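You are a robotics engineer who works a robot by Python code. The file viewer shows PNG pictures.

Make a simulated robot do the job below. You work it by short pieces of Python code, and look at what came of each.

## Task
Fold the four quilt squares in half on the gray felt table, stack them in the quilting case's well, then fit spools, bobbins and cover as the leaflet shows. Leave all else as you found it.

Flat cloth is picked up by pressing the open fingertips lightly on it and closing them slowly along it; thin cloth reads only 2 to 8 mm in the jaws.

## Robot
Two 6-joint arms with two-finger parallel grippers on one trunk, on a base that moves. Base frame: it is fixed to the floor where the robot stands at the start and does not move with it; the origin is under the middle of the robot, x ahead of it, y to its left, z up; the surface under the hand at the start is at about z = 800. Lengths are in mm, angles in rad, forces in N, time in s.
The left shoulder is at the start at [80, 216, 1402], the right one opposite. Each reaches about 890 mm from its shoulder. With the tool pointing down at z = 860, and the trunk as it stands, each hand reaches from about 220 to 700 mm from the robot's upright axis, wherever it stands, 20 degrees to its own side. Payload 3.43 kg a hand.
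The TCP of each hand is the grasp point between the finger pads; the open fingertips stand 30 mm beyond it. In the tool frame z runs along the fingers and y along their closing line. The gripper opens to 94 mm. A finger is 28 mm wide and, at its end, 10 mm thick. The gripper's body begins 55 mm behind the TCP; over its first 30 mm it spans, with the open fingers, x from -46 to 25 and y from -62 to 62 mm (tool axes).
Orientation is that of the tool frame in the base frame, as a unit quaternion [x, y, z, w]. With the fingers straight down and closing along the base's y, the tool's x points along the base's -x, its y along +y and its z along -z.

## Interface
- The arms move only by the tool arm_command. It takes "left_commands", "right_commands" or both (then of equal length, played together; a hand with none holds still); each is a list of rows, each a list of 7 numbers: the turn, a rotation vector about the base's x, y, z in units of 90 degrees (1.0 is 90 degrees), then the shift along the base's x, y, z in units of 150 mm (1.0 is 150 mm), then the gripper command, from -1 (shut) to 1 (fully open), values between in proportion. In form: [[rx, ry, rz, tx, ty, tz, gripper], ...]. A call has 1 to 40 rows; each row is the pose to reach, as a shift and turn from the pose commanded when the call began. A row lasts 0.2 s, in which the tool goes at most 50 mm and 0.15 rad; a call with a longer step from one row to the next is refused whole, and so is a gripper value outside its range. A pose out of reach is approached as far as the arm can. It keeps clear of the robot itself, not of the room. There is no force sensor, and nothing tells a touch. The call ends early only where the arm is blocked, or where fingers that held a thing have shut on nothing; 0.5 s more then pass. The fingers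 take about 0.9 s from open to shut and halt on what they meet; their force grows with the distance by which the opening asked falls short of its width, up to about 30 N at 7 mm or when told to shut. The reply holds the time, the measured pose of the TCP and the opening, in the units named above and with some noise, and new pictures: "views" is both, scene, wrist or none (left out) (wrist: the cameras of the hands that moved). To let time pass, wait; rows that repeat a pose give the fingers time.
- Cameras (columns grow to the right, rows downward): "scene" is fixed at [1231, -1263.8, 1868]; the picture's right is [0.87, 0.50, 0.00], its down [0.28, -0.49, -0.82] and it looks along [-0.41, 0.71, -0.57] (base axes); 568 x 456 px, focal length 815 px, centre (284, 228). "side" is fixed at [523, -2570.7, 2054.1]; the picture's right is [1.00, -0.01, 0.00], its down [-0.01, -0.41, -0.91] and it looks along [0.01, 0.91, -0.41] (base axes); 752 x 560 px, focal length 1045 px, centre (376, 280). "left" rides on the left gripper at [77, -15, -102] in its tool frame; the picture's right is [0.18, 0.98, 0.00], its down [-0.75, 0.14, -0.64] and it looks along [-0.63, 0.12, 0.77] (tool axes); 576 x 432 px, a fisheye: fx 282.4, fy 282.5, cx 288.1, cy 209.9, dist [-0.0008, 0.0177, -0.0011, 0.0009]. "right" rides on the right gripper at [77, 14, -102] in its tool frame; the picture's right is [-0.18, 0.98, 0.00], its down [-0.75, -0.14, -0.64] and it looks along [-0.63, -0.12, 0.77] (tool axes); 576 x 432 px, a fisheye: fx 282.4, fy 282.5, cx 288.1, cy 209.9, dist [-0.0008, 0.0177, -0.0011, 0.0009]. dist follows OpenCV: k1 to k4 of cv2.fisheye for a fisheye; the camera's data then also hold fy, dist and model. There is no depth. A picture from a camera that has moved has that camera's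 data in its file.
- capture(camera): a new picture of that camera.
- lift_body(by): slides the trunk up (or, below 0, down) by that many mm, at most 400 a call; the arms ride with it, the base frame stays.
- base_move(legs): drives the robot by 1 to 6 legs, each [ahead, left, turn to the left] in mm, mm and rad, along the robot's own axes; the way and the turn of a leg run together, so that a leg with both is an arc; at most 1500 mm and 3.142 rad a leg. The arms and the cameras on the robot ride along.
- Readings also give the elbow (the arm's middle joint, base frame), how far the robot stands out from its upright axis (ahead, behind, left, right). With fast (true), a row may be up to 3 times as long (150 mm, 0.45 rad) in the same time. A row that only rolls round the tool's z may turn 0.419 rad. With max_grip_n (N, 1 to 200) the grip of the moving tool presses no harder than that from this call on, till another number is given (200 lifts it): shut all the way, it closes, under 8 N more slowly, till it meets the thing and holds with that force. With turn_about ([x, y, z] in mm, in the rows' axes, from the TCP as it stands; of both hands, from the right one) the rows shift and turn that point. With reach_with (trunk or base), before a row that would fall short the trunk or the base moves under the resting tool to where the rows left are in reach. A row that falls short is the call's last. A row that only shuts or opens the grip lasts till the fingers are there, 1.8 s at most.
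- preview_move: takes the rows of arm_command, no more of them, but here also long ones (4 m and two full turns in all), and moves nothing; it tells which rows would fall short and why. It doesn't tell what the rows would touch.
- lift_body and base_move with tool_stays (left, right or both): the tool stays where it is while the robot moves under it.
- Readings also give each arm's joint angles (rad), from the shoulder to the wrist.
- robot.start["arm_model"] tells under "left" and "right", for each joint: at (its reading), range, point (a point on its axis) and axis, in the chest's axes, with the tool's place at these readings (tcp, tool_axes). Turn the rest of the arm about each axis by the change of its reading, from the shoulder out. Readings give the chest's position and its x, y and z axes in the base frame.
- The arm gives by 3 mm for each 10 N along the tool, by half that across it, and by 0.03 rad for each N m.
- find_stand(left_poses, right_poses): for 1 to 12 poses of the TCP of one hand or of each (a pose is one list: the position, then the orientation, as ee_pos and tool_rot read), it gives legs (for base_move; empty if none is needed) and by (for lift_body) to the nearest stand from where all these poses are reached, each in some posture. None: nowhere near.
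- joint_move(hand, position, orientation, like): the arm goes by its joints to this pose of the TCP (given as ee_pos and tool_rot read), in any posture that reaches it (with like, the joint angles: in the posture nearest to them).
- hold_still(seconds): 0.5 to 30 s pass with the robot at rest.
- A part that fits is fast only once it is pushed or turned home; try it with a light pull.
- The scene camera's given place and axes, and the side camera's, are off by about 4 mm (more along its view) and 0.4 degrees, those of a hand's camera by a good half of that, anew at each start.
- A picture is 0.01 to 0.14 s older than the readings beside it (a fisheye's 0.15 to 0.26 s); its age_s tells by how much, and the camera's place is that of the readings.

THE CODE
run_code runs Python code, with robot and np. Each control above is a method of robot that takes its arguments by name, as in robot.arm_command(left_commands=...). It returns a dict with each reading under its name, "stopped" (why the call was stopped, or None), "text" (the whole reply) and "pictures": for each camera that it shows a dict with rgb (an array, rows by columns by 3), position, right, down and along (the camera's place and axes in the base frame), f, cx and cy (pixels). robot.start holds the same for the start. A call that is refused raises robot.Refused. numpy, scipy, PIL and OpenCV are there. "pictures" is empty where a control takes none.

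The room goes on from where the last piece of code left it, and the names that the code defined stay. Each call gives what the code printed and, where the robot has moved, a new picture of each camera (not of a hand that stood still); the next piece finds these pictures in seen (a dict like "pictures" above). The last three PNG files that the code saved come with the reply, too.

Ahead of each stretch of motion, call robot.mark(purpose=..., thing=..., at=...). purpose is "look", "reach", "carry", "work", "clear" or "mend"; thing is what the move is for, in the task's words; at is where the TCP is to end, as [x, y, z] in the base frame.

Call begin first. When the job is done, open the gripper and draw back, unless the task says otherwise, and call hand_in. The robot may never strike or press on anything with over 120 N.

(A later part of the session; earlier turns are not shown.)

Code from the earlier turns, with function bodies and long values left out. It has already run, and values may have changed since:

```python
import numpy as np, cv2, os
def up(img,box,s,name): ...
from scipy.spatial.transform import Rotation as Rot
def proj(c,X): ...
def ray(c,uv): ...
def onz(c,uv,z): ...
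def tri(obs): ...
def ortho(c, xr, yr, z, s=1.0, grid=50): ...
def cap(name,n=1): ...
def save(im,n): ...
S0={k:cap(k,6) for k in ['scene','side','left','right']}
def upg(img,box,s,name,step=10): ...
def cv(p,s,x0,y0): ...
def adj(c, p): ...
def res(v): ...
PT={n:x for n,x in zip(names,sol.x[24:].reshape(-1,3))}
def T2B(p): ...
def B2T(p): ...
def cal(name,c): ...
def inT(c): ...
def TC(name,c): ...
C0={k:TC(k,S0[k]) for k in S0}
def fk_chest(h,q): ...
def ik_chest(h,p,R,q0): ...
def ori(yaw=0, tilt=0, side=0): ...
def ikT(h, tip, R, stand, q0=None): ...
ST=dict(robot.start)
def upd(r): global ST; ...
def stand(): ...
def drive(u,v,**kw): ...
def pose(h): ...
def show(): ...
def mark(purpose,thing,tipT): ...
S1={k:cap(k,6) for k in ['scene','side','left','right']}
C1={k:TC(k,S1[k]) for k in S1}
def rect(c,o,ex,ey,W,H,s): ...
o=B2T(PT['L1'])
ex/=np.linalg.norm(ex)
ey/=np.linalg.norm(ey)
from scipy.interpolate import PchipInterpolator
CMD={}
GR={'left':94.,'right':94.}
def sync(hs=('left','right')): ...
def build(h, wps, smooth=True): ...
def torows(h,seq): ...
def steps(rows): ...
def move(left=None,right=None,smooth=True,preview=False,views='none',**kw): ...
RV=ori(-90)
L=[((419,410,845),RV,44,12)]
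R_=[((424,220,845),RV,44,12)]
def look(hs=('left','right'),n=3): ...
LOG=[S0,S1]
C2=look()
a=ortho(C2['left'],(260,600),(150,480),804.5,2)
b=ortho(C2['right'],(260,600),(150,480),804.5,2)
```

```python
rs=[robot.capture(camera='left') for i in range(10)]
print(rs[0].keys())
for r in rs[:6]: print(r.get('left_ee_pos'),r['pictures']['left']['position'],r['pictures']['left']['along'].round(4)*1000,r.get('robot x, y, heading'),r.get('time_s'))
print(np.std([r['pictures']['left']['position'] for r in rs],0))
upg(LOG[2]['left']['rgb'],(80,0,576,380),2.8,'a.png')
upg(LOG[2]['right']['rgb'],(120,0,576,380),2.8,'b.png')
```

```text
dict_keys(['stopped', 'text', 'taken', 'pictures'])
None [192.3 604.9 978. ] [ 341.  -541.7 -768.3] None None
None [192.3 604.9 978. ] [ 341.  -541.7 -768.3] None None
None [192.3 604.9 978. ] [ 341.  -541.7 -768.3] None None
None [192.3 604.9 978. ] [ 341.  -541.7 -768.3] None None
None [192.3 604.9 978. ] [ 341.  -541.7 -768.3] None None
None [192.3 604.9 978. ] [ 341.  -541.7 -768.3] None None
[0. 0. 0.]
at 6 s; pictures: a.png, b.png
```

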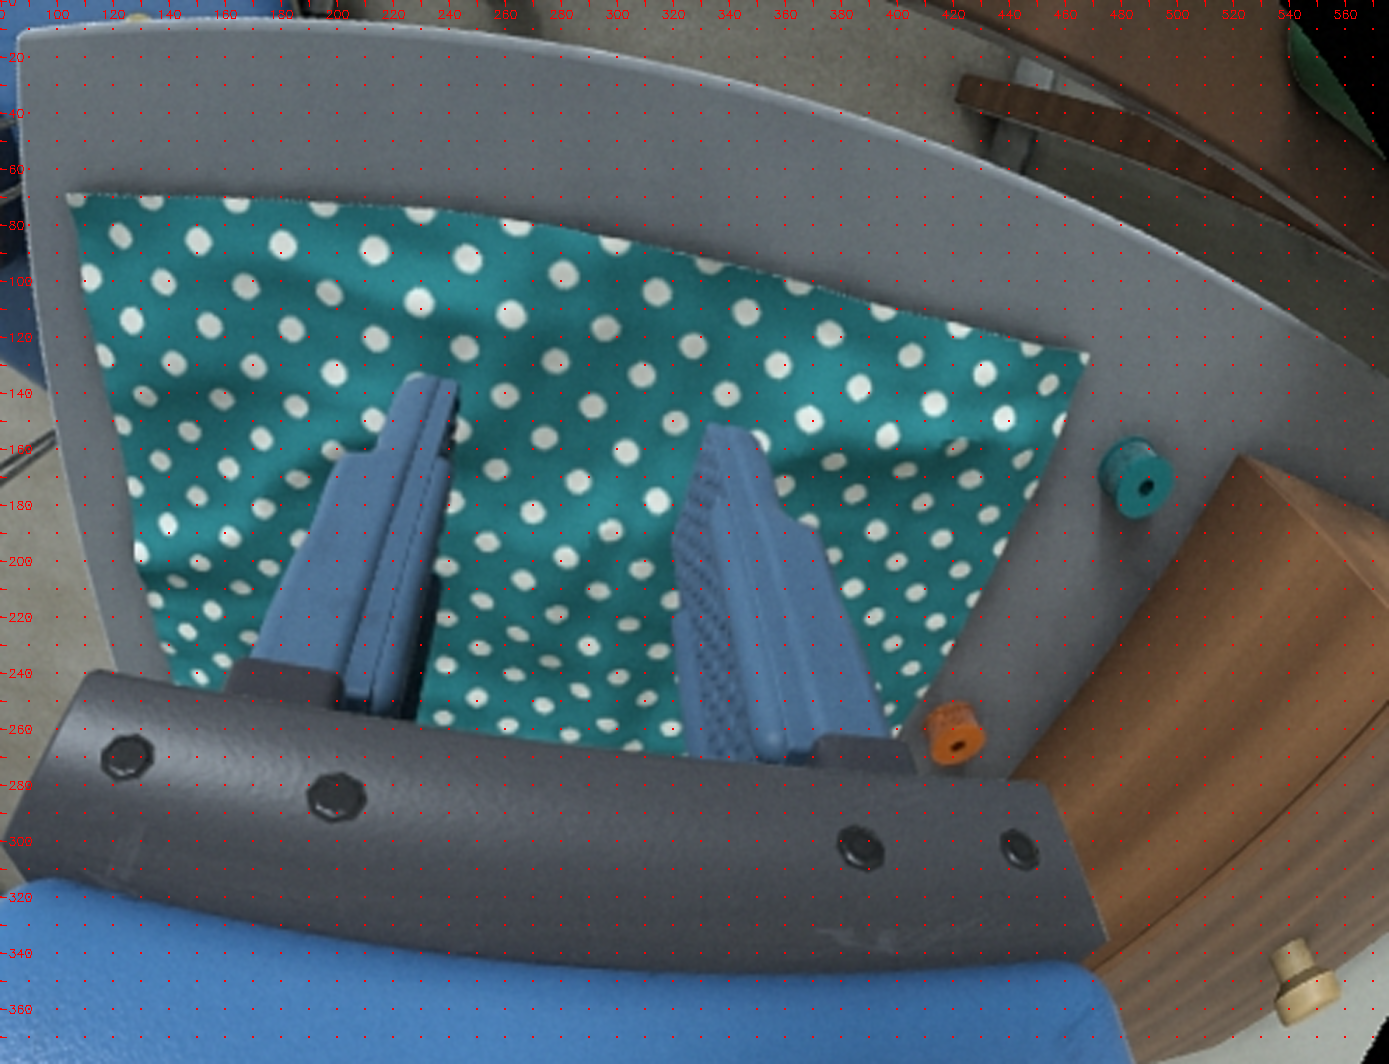

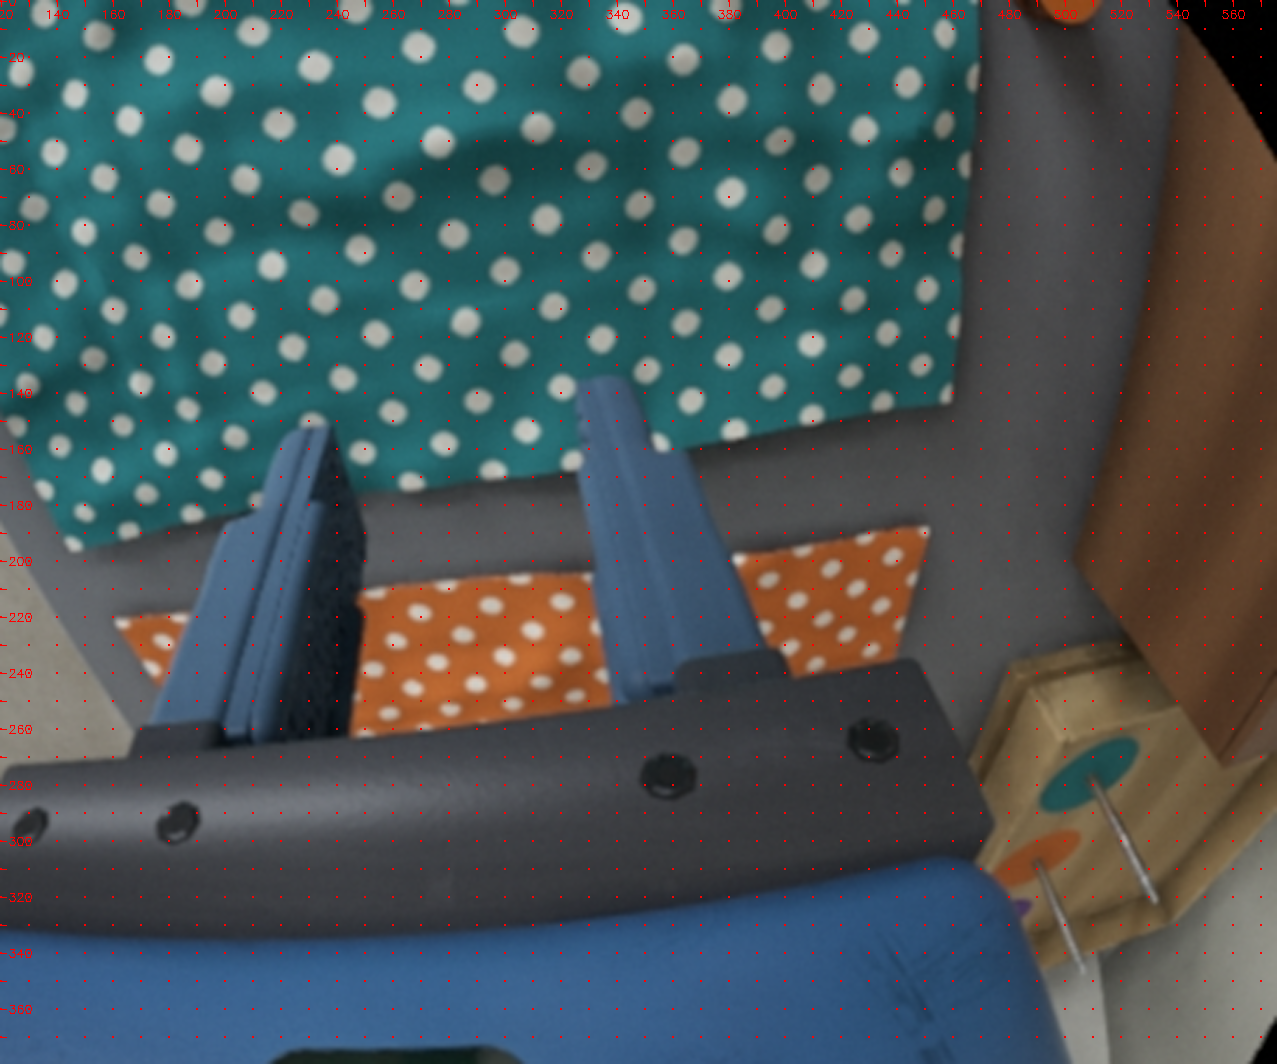

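```python
MOUNT={}
for h,sg in(('left',1),('right',-1)):
    a=np.radians(10.5)*sg;b=np.radians(40)
    rt=np.array([np.sin(a),np.cos(a),0]);f=np.array([-np.cos(a),np.sin(a),0])
    al=f*np.sin(b)+np.array([0,0,np.cos(b)]);dn=f*np.cos(b)-np.array([0,0,np.sin(b)])
    MOUNT[h]=(np.array([77,-14.3*sg,-102.]),np.stack([rt,dn,al],1))
def toolfrom(h,c):
    c=inT(c);B=np.stack([c['right'],c['down'],c['along']],1);R=B@MOUNT[h][1].T
    U,_,Vt=np.linalg.svd(R);R=U@Vt
    return c['position']-R@MOUNT[h][0]+30*R[:,2],R
def fine(h):
    return toolfrom(h,robot.capture(camera=h)['pictures'][h])
def rep(hs=('left','right')):
    for h in hs:
        p,R=fine(h);print(h,'fine',p.round(1),'fine-cmd',(p-CMD[h][0]).round(1),'rot',np.degrees(Rot.from_matrix(R@CMD[h][1].T).as_rotvec()).round(2),'read-fine',(pose(h)[0]-p).round(1),'open',ST[h+'_opening'])
for h in('left','right'):
    print(MOUNT[h][1].T.round(3)); print(toolfrom(h,S0[h])[0],toolfrom(h,S1[h])[0])
rep()
off={h:fine(h)[0]-CMD[h][0] for h in('left','right')}
for h in off: CMD[h]=(CMD[h][0]+off[h],CMD[h][1])
move([((420,412,810),RV,44,3),((420,412,801),RV,44,2)],[((421.5,222,810),RV,44,3),((421.5,222,801),RV,44,2)])
rep()
```

```text
[[ 0.18  0.98  0.  ]
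 [-0.75  0.14 -0.64]
 [-0.63  0.12  0.77]]
[641.69 -52.07 983.38] [535.64 503.83 983.48]
[[-0.18  0.98  0.  ]
 [-0.75 -0.14 -0.64]
 [-0.63 -0.12  0.77]]
[ 432.07 -484.27  943.39] [499.89  25.61 942.35]
left fine [418.5 412.2 845.7] fine-cmd [-0.5  2.2  0.7] rot [0.14 0.39 0.11] read-fine [-0.8  0.9 -0.3] open 43.8
right fine [421.6 221.6 845.9] fine-cmd [-2.4  1.6  0.9] rot [-0.03  0.12 -0.33] read-fine [0.8 0.5 0.6] open 44.2
left cmd [420. 412. 801.] meas-cmd [-0.8  0.5  0.5] rot err [0.06 0.32 0.17] open 43.8
right cmd [421.5 222.  801. ] meas-cmd [1.5 0.1 0.2] rot err [-0.06  0.09 -0.24] open 44.2
left fine [420.  411.6 801.7] fine-cmd [ 0.  -0.4  0.7] rot [0.11 0.3  0.25] read-fine [-0.9  0.8 -0.2] open 43.8
right fine [422.2 221.5 800.4] fine-cmd [ 0.7 -0.5 -0.6] rot [-0.01  0.12 -0.21] read-fine [0.8 0.6 0.8] open 44.2
at 8 s; pictures: scene, right, left, side
```

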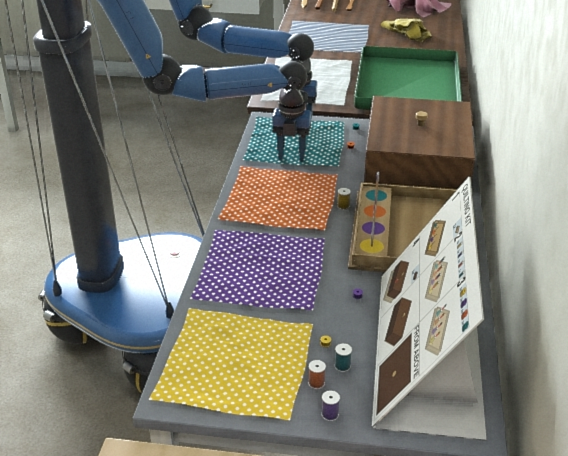

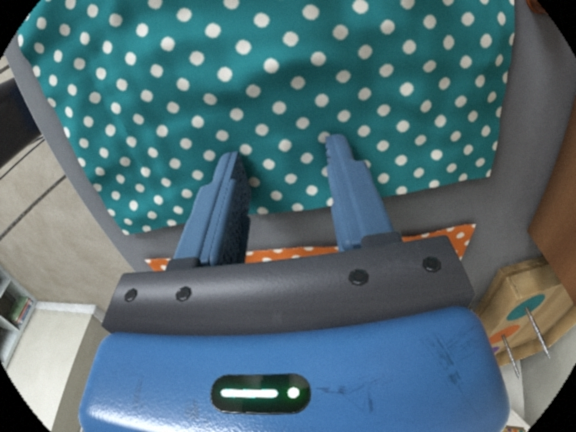

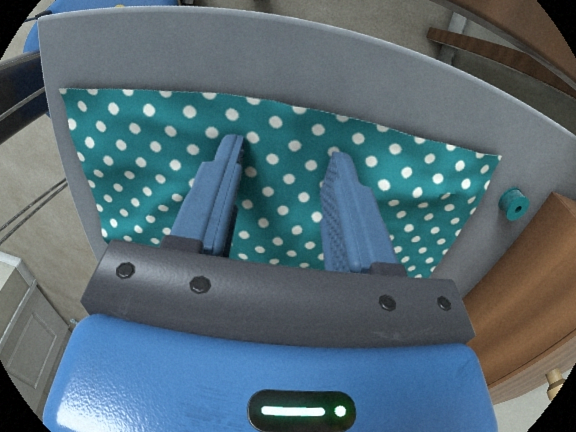

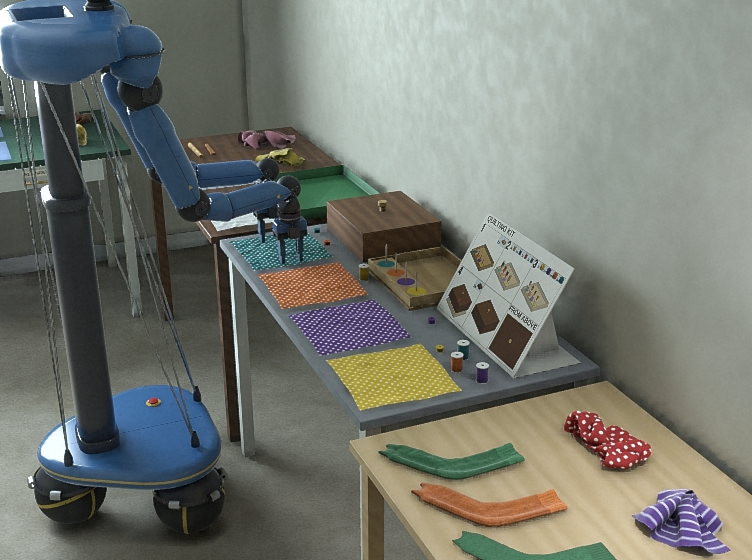

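```python
from scipy import ndimage as ndi
C3=look()
def dots(c):
    im=c['rgb'].astype(float);mn=im.min(2);bg=ndi.median_filter(mn,21)
    m=(mn-bg>45)&(bg<75)
    lab,n=ndi.label(m);out=[]
    for i in range(1,n+1):
        ys,xs=np.nonzero(lab==i)
        if 20<len(ys)<400:
            ev=np.linalg.eigvalsh(np.cov(np.stack([xs,ys])))
            if ev[1]/max(ev[0],1e-3)<3: out.append((xs.mean(),ys.mean()))
    return np.array(out)
def matchdots(ca,cb,z=803,tol=5):
    da,db=dots(ca),dots(cb);pa,pb=onz(ca,da,z),onz(cb,db,z);out=[]
    for i,p in enumerate(pa):
        d=np.linalg.norm(pb-p,axis=1);j=d.argmin()
        if d[j]<tol:
            X,e=tri([(ca,da[i]),(cb,db[j])]);out.append(np.r_[X,np.abs(e).max()])
    return np.array(out)
for h in('left','right'):
    M=matchdots(C2[h],C3[h]);M=M[np.abs(M[:,1]-C3[h]['position'][1])+np.abs(M[:,0]-C3[h]['position'][0])>70]
    print(h,len(M),np.percentile(M[:,2],[5,25,50,75,95]),np.median(M[:,3]))
    print(M[np.linalg.norm(M[:,:2]-CMD[h][0][:2],axis=1)<45].round(1))
a=upg(LOG[-1]['left']['rgb'],(190,100,390,230),3.5,None,step=50);b=upg(LOG[-1]['right']['rgb'],(190,100,390,230),3.5,None,step=50)
save(np.hstack([a,b]),'a.png')
```

```text
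left 74 [796.32 804.19 806.33 807.87 810.13] 0.1
[[386.8 435.1 796.8   0.2]
 [431.1 435.5 799.2   0.1]
 [453.1 435.  798.3   0.1]
 [398.4 418.5 785.5   0.2]
 [421.2 424.1 798.8   0.2]
 [411.2 412.  795.4   0.2]
 [432.7 413.1 797.2   0.1]
 [400.4 397.  788.5   0.3]
 [422.2 403.5 799.7   0.3]
 [411.9 392.1 799.    0.2]
 [433.5 391.1 797.8   0.1]
 [401.  380.7 799.4   0.3]
 [422.4 383.1 802.8   0.3]
 [444.5 378.8 799.1   0.2]
 [412.  374.2 806.7   0.2]
 [433.1 372.4 806.9   0.1]]
right 104 [796.58 803.29 804.5  805.43 807.15] 0.6
[[403.4 254.9 804.3   0.4]
 [455.6 242.1 798.9   0.1]
 [413.1 243.1 802.    0.3]
 [390.6 243.1 798.3   0.6]
 [443.9 227.5 789.6   0.7]
 [422.8 231.8 801.5   0.2]
 [400.2 230.7 795.3   0.5]
 [378.8 232.3 796.5   0.5]
 [432.8 219.  796.1   0.2]
 [410.8 219.1 796.2   0.3]
 [442.3 207.2 795.    1.3]
 [421.8 209.3 799.8   0.3]
 [432.5 197.6 798.1   0.2]
 [410.6 197.5 797.6   0.4]
 [442.8 185.6 796.8   0.4]
 [422.4 190.5 803.1   0.4]
 [399.3 187.7 797.6   0.3]]
at 8 s; pictures: a.png
```

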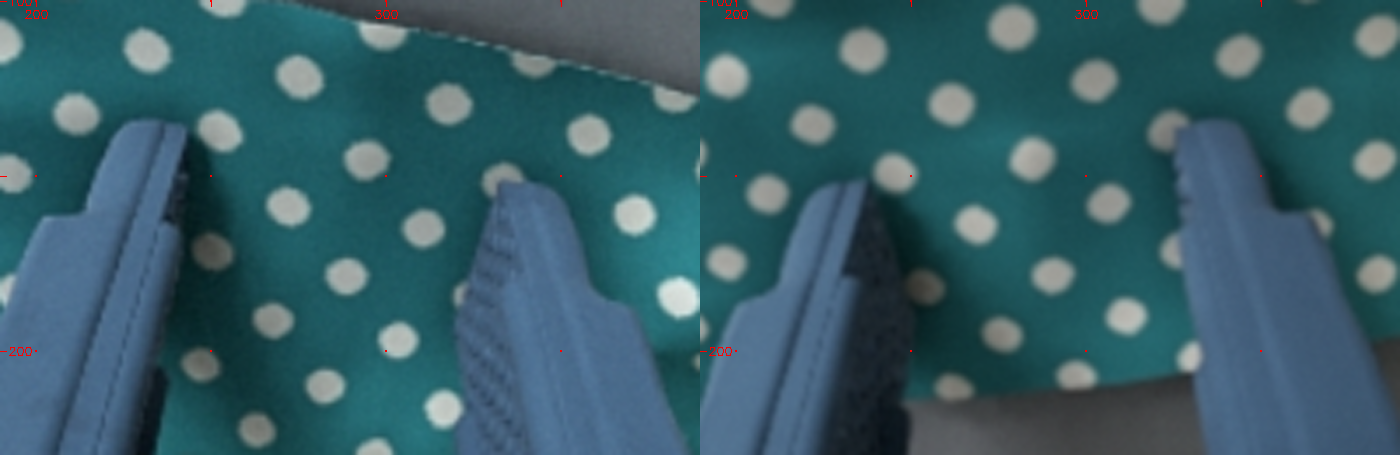

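```python
move([((420,412,798.3),RV,44,2)],[((421.5,222,799),RV,44,2)])
rep()
```

```text
left cmd [420.  412.  798.3] meas-cmd [-0.7  0.5  3. ] rot err [0.09 0.06 0.17] open 43.5
right cmd [421.5 222.  799. ] meas-cmd [1.  0.1 1.6] rot err [-0.06  0.09 -0.24] open 44.2
left fine [420.1 411.7 801.5] fine-cmd [ 0.1 -0.3  3.2] rot [0.07 0.02 0.25] read-fine [-0.8  0.8 -0.2] open 43.5
right fine [421.6 221.6 799.8] fine-cmd [ 0.1 -0.4  0.8] rot [-0.02  0.1  -0.21] read-fine [0.9 0.6 0.8] open 44.2
at 9 s; pictures: scene, side
```

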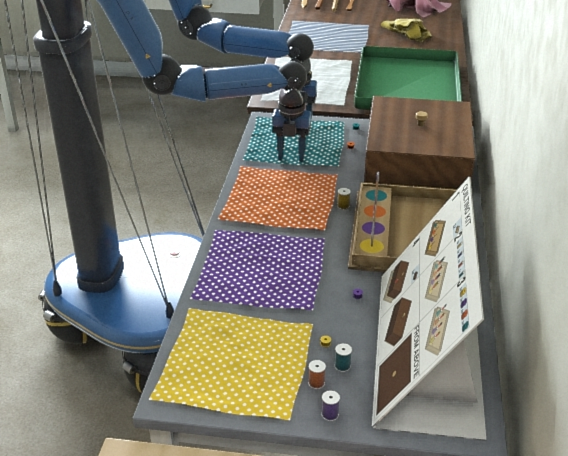

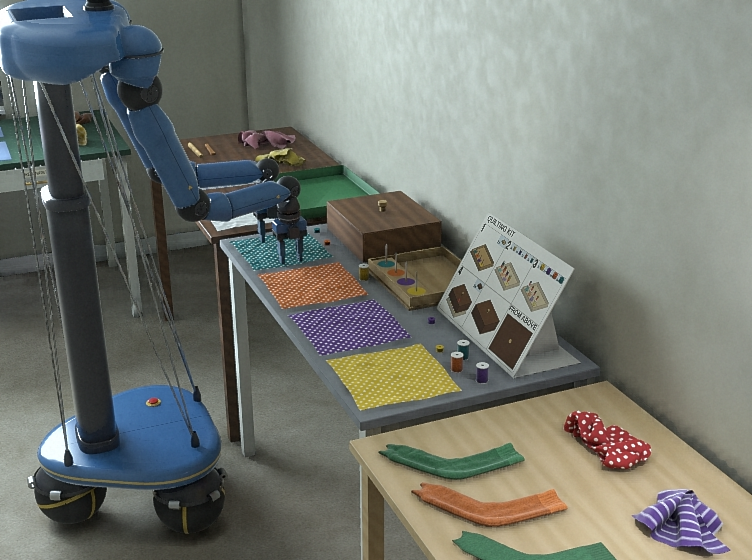

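```python
mark('work','teal quilt square',(420,412,801))
move([((420,412,799.5),RV,39,1),(None,RV,0,8),(None,RV,0,1)],[((421.5,222,798.3),RV,39,1),(None,RV,0,8),(None,RV,0,1)])
rep()
C4=look()
a=upg(LOG[-1]['left']['rgb'],(40,40,540,290),2.8,None,step=50);b=upg(LOG[-1]['right']['rgb'],(40,10,540,260),2.8,None,step=50)
save(np.vstack([a,b]),'a.png')
```

```text
left cmd [420.  412.  799.5] meas-cmd [-0.5  0.1  1.9] rot err [-0.19 -0.13  0.17] open 1.8
right cmd [421.5 222.  798.3] meas-cmd [1.1 0.4 2.2] rot err [ 0.06 -0.09 -0.24] open 2.2
left fine [420.3 411.3 801.8] fine-cmd [ 0.3 -0.7  2.3] rot [-0.2  -0.13  0.3 ] read-fine [-0.8  0.8 -0.4] open 1.8
right fine [421.9 221.7 799.8] fine-cmd [ 0.4 -0.3  1.5] rot [ 0.08 -0.13 -0.19] read-fine [0.7 0.7 0.7] open 2.2
at 16 s; pictures: scene, right, left, side, a.png
```

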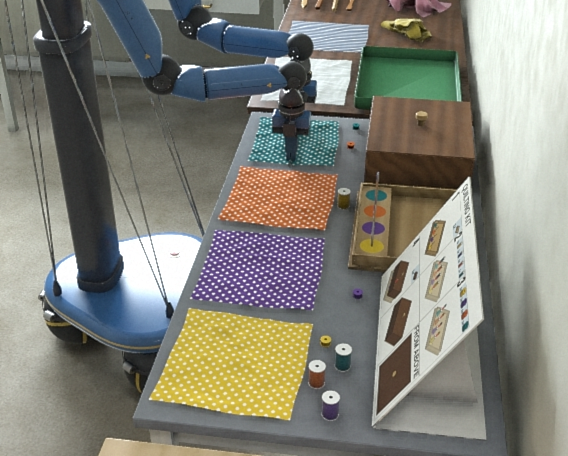

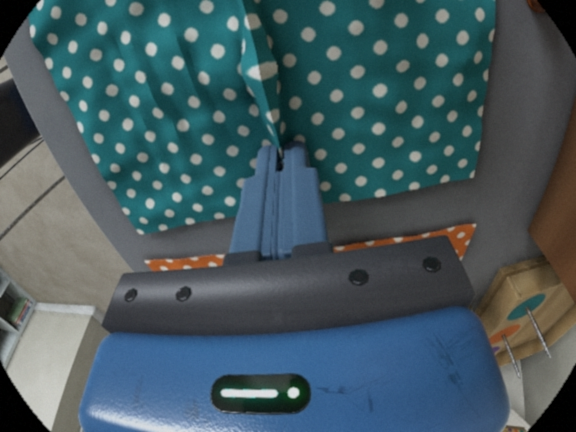

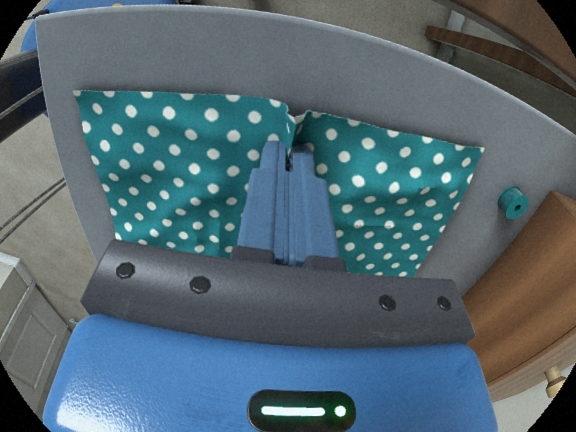

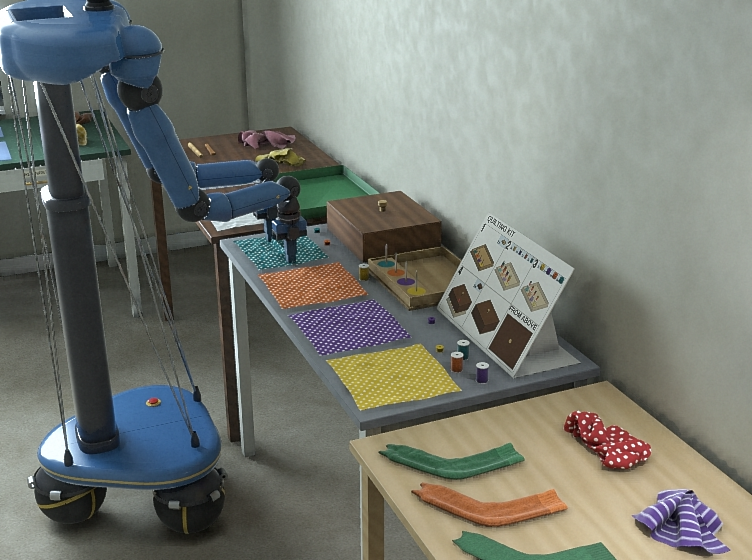

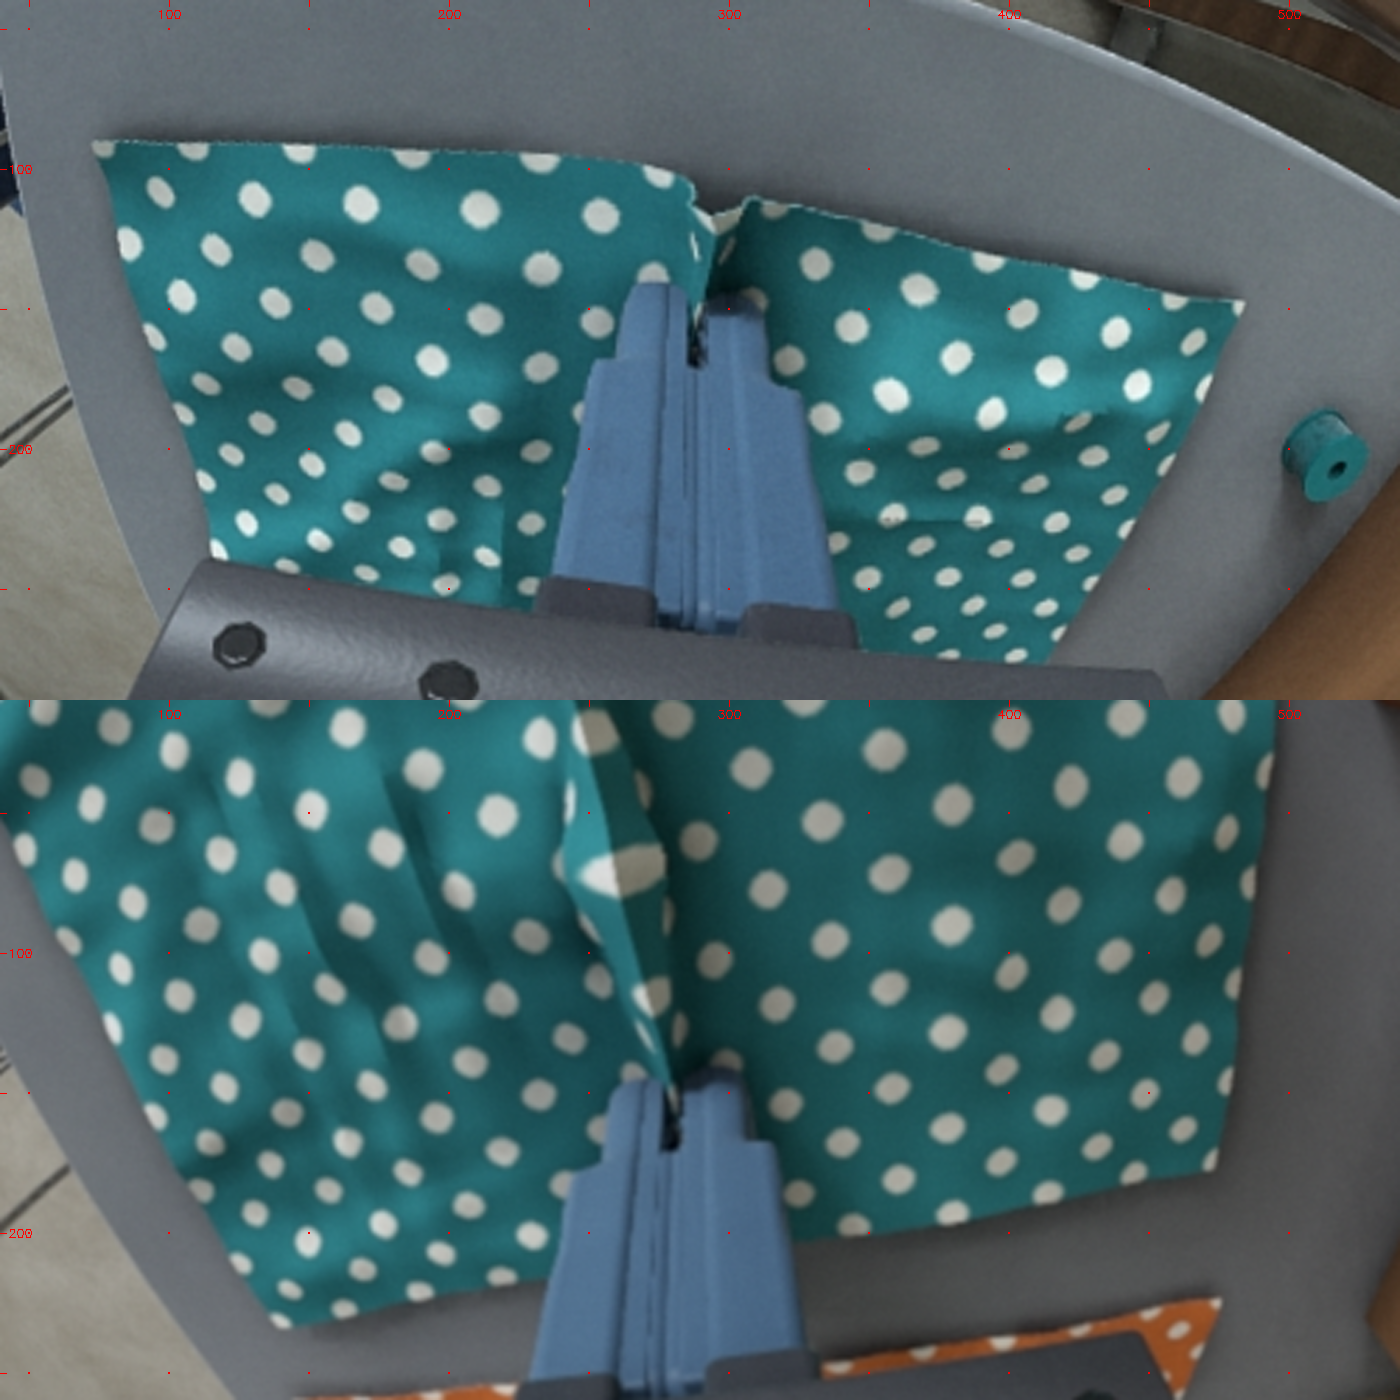

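```python
def both(wps,vl,vr,du=(0,0),dz=(0,0),yaw=-90):
    L=[((u+du[0],vl,z+dz[0]),ori(yaw,t),g,n) for u,z,t,g,n in wps]
    R=[((u+du[1],vr,z+dz[1]),ori(yaw,t),g,n) for u,z,t,g,n in wps]
    return L,R
L,R_=both([(424,822,0,0,2),(470,890,3,0,4),(505,930,6,0,4)],412,222,dz=(0.8,-0.5))
move(L,R_);rep()
C5=look(('left','right','scene','side'))
a=upg(LOG[-1]['scene']['rgb'],(220,40,400,190),4,None,step=50);b=upg(LOG[-1]['side']['rgb'],(200,150,380,300),4,None,step=50)
save(np.hstack([a,b]),'a.png')
```

```text
left cmd [505.  412.  930.8] meas-cmd [-0.7 -0.3 -0.5] rot err [-0.    0.05  0.05] open 1.8
right cmd [505.  222.  929.5] meas-cmd [0.8 0.2 0.5] rot err [-0.25  0.44 -0.06] open 2.0
left fine [505.1 411.1 930.5] fine-cmd [ 0.1 -0.9 -0.3] rot [-0.01 -0.01  0.27] read-fine [-0.8  0.7 -0.3] open 1.8
right fine [505.  221.6 929.2] fine-cmd [ 0.  -0.4 -0.3] rot [-0.21  0.37 -0.13] read-fine [0.8 0.6 0.8] open 2.0
at 20 s; pictures: scene, right, left, side, a.png
```

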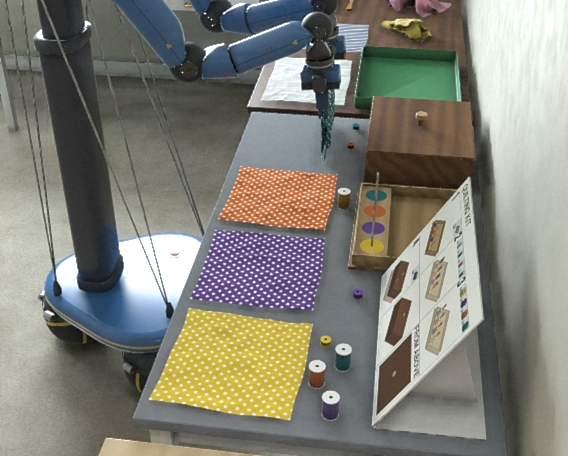

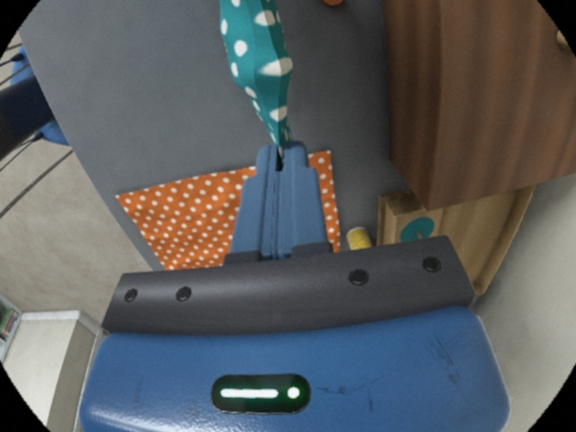

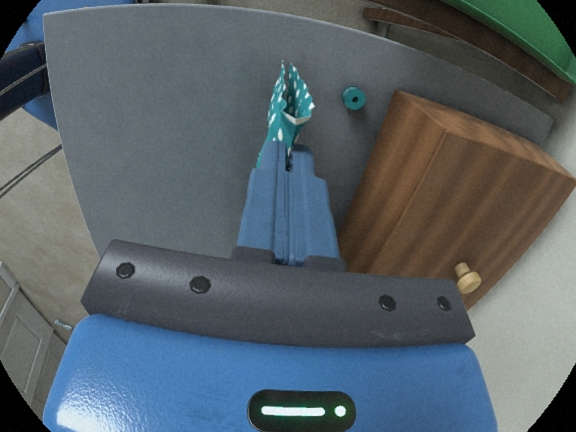

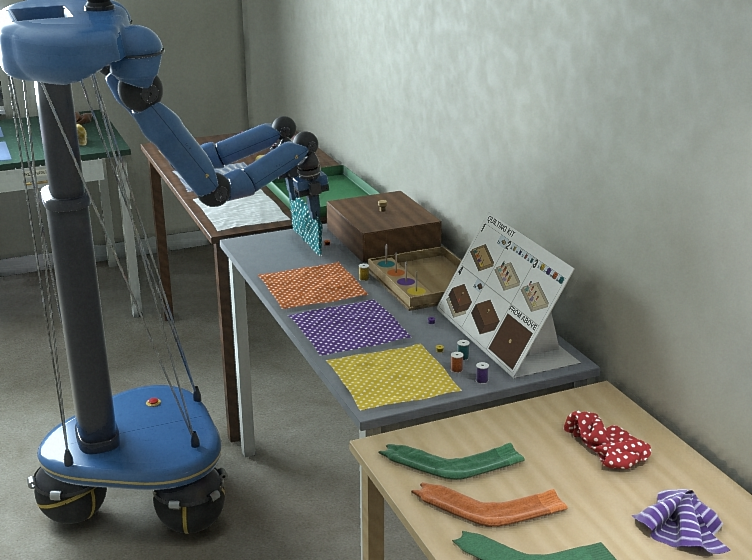

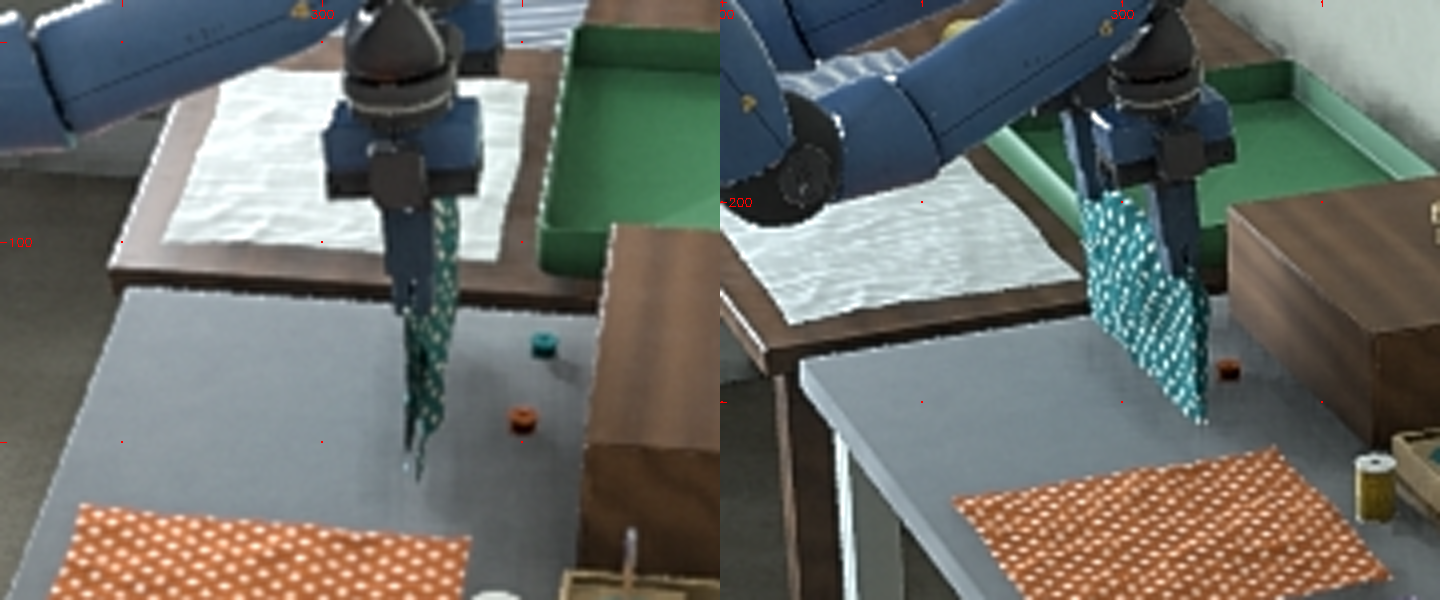

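```python
def onu(c,uv,u):
    d=ray(c,uv);t=(u-c['position'][0])/d[...,0];return c['position']+d*t[...,None]
def onv(c,uv,v):
    d=ray(c,uv);t=(v-c['position'][1])/d[...,1];return c['position']+d*t[...,None]
print(tri([(C5['scene'],cv((420,478),4,220,40)),(C5['side'],cv((1203-720,424),4,200,150))]))
print(onv(C5['scene'],cv((406,465),4,220,40),190),onv(C5['left'],np.array([283,62.]),445))
def vface(c,u,vr,zr,s=2.5):
    Y,Z=np.meshgrid(np.arange(vr[1],vr[0],-1/s),np.arange(zr[1],zr[0],-1/s))
    uv=proj(c,np.stack([np.full_like(Y,u),Y,Z],-1)).astype(np.float32)
    im=np.ascontiguousarray(cv2.remap(c['rgb'],uv[...,0],uv[...,1],cv2.INTER_CUBIC))
    for z in range(int(zr[0])//20*20+20,int(zr[1]),20):
        r=int((zr[1]-z)*s);cv2.line(im,(0,r),(10,r),(255,0,0));cv2.putText(im,str(z),(12,r+4),0,.4,(255,0,0))
    return im
save(vface(C5['side'],503,(150,480),(780,980)),'a.png')
upg(LOG[-1]['left']['rgb'],(230,40,350,190),6,'b.png',step=50)
```

```text
(array([512.02, 205.93, 812.51]), [array([0.2, 0.9]), array([-0.3, -0.6])])
[503.58 190.   833.08] [507.21 445.   811.12]
at 20 s; pictures: a.png, b.png
```

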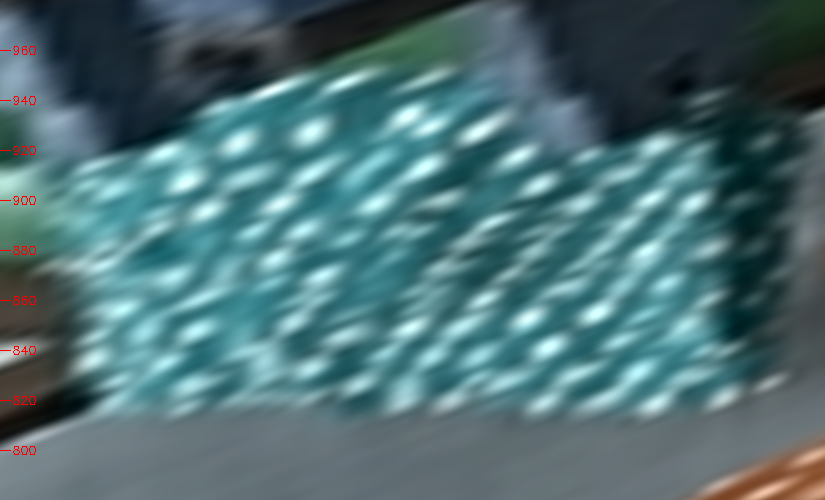

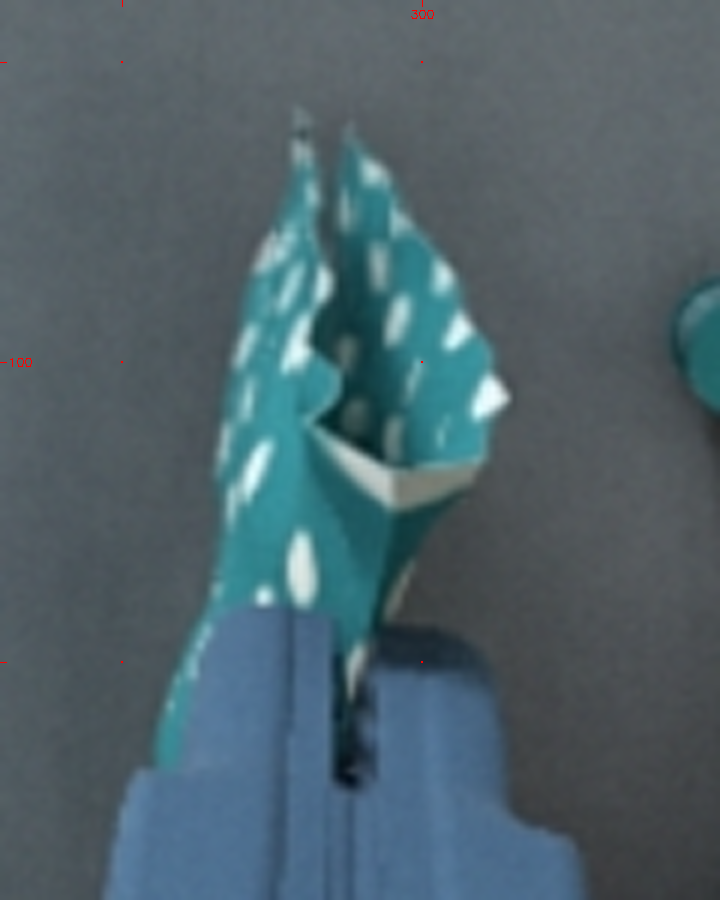

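```python
print(ST['time_s'],CMD['left'][0],CMD['right'][0])
L,R_=both([(494,914,11,0,2),(456,898,19,0,2),(422,872,27,0,2),(398,842,34,0,2),(386,814,40,0,3)],412,222,dz=(0.8,-0.5))
move(L,R_,preview=True)
mark('work','teal quilt square',(386,412,814))
move(L,R_);rep()
C6=look(('left','right','scene','side'))
a=upg(LOG[-1]['scene']['rgb'],(200,60,380,210),4,None,step=50);b=upg(LOG[-1]['side']['rgb'],(200,170,380,320),4,None,step=50)
save(np.hstack([a,b]),'a.png')
```

```text
19.3 [505.  412.  930.8] [505.  222.  929.5]
11 {'left_commands': (np.float64(25.2), np.float64(0.074)), 'right_commands': (np.float64(25.2), np.float64(0.074))}
every row is in reach
left cmd [386.  412.  814.8] meas-cmd [-0.7 -1.2 -0.2] rot err [-0.14  0.1  -0.11] open 1.8
right cmd [386.  222.  813.5] meas-cmd [ 0.7  0.  -0. ] rot err [0.21 0.08 0.12] open 2.0
left fine [386.1 410.2 814.9] fine-cmd [ 0.1 -1.8  0.1] rot [-0.17  0.15  0.12] read-fine [-0.8  0.6 -0.3] open 1.8
right fine [386.  221.6 812.7] fine-cmd [-0.  -0.4 -0.8] rot [0.2  0.14 0.17] read-fine [0.7 0.5 0.8] open 2.0
at 23 s; pictures: scene, right, left, side, a.png
```

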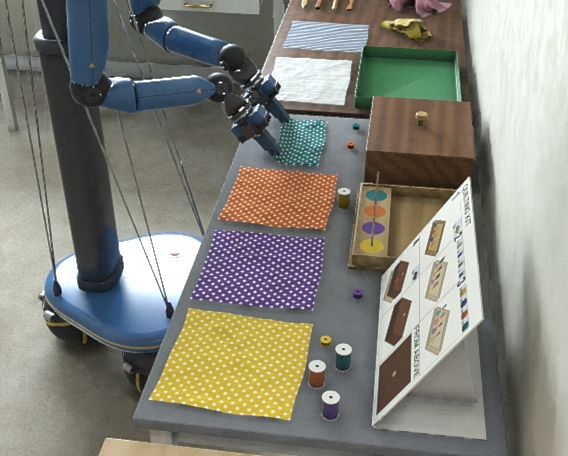

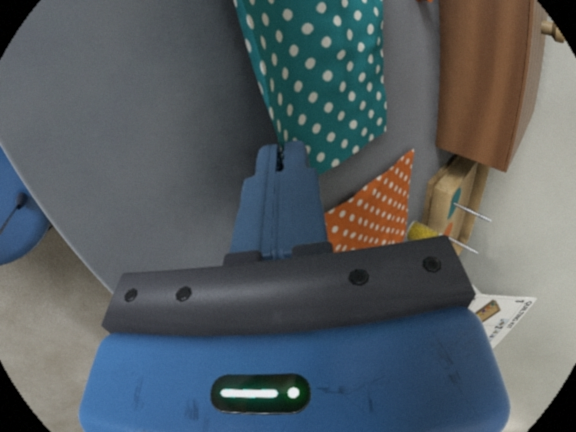

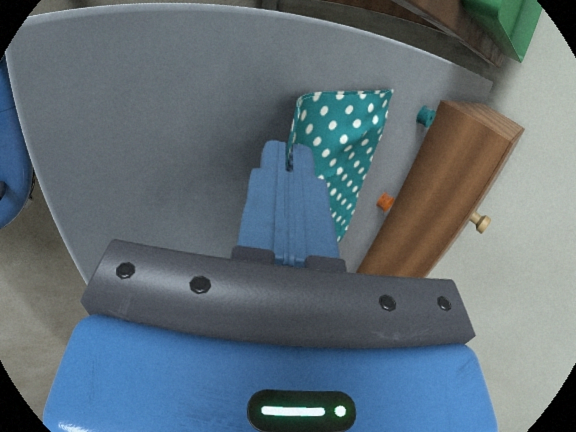

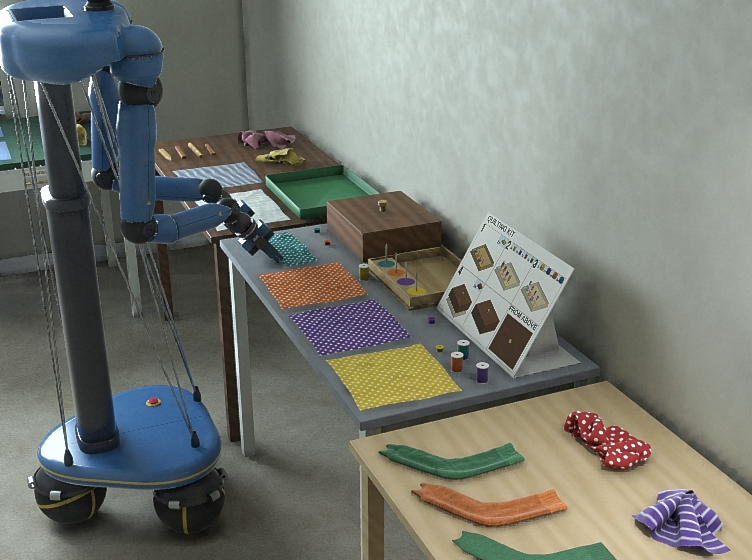

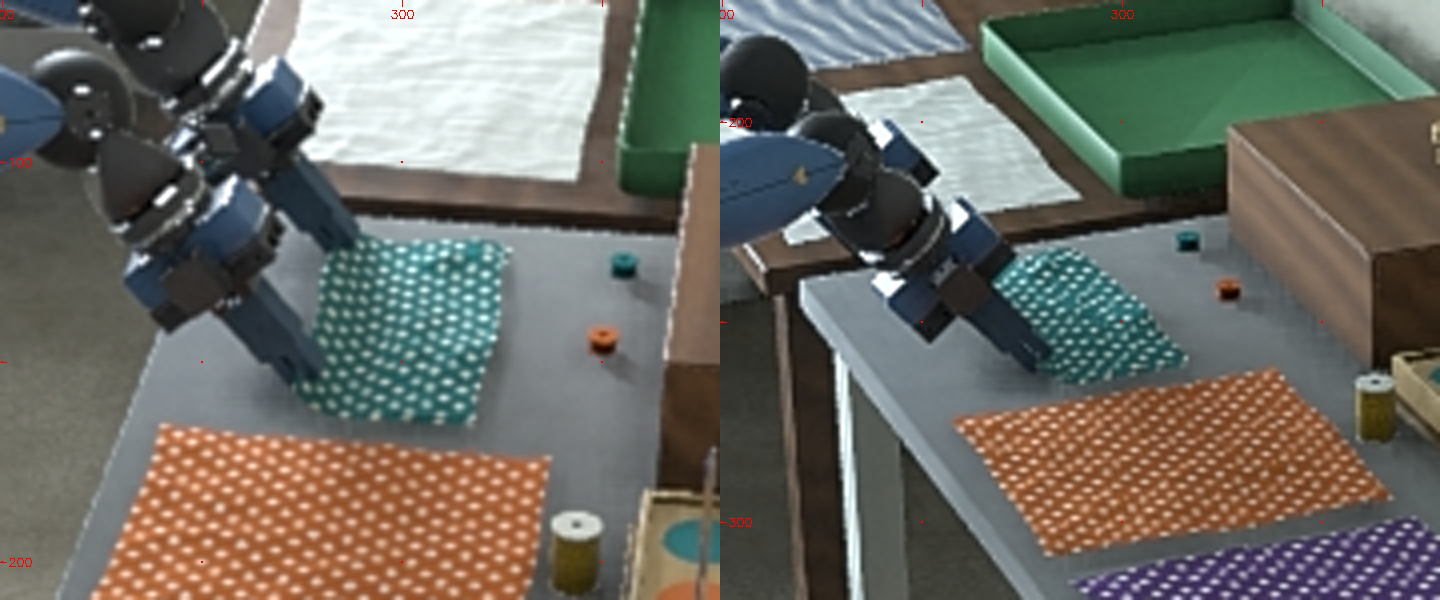

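```python
mark('clear','teal quilt square',(420,412,850))
L,R_=both([(385.5,816,40,16,1),(385,817,40,16,2),(362,836,37,20,3),(385,858,18,34,3),(421,850,0,44,3)],412,222,dz=(0.8,0))
move(L,R_);rep()
C7=look(('left','right','scene','side'))
a=ortho(C7['left'],(330,560),(150,480),805,2);b=ortho(C7['right'],(330,560),(150,480),805,2);c=ortho(C7['scene'],(330,560),(150,480),805,2);d=ortho(C7['side'],(330,560),(150,480),805,2)
save(np.vstack([np.hstack([a,b]),np.hstack([c,d])]),'a.png')
upg(LOG[-1]['left']['rgb'],(160,40,440,230),5,'b.png',step=50)
```

```text
left cmd [421.  412.  850.8] meas-cmd [-0.7 -0.8 -0.5] rot err [ 0.03  0.16 -0.08] open 43.8
right cmd [421. 222. 850.] meas-cmd [ 1.6 -0.   0.4] rot err [0.1  0.06 0.02] open 44.0
left fine [421.2 410.4 850.6] fine-cmd [ 0.2 -1.6 -0.2] rot [-0.01  0.25  0.12] read-fine [-0.9  0.8 -0.3] open 43.8
right fine [421.9 221.5 849.6] fine-cmd [ 0.9 -0.5 -0.4] rot [ 0.11  0.13 -0.02] read-fine [0.7 0.5 0.8] open 44.0
at 26 s; pictures: scene, right, left, side, a.png, b.png
```

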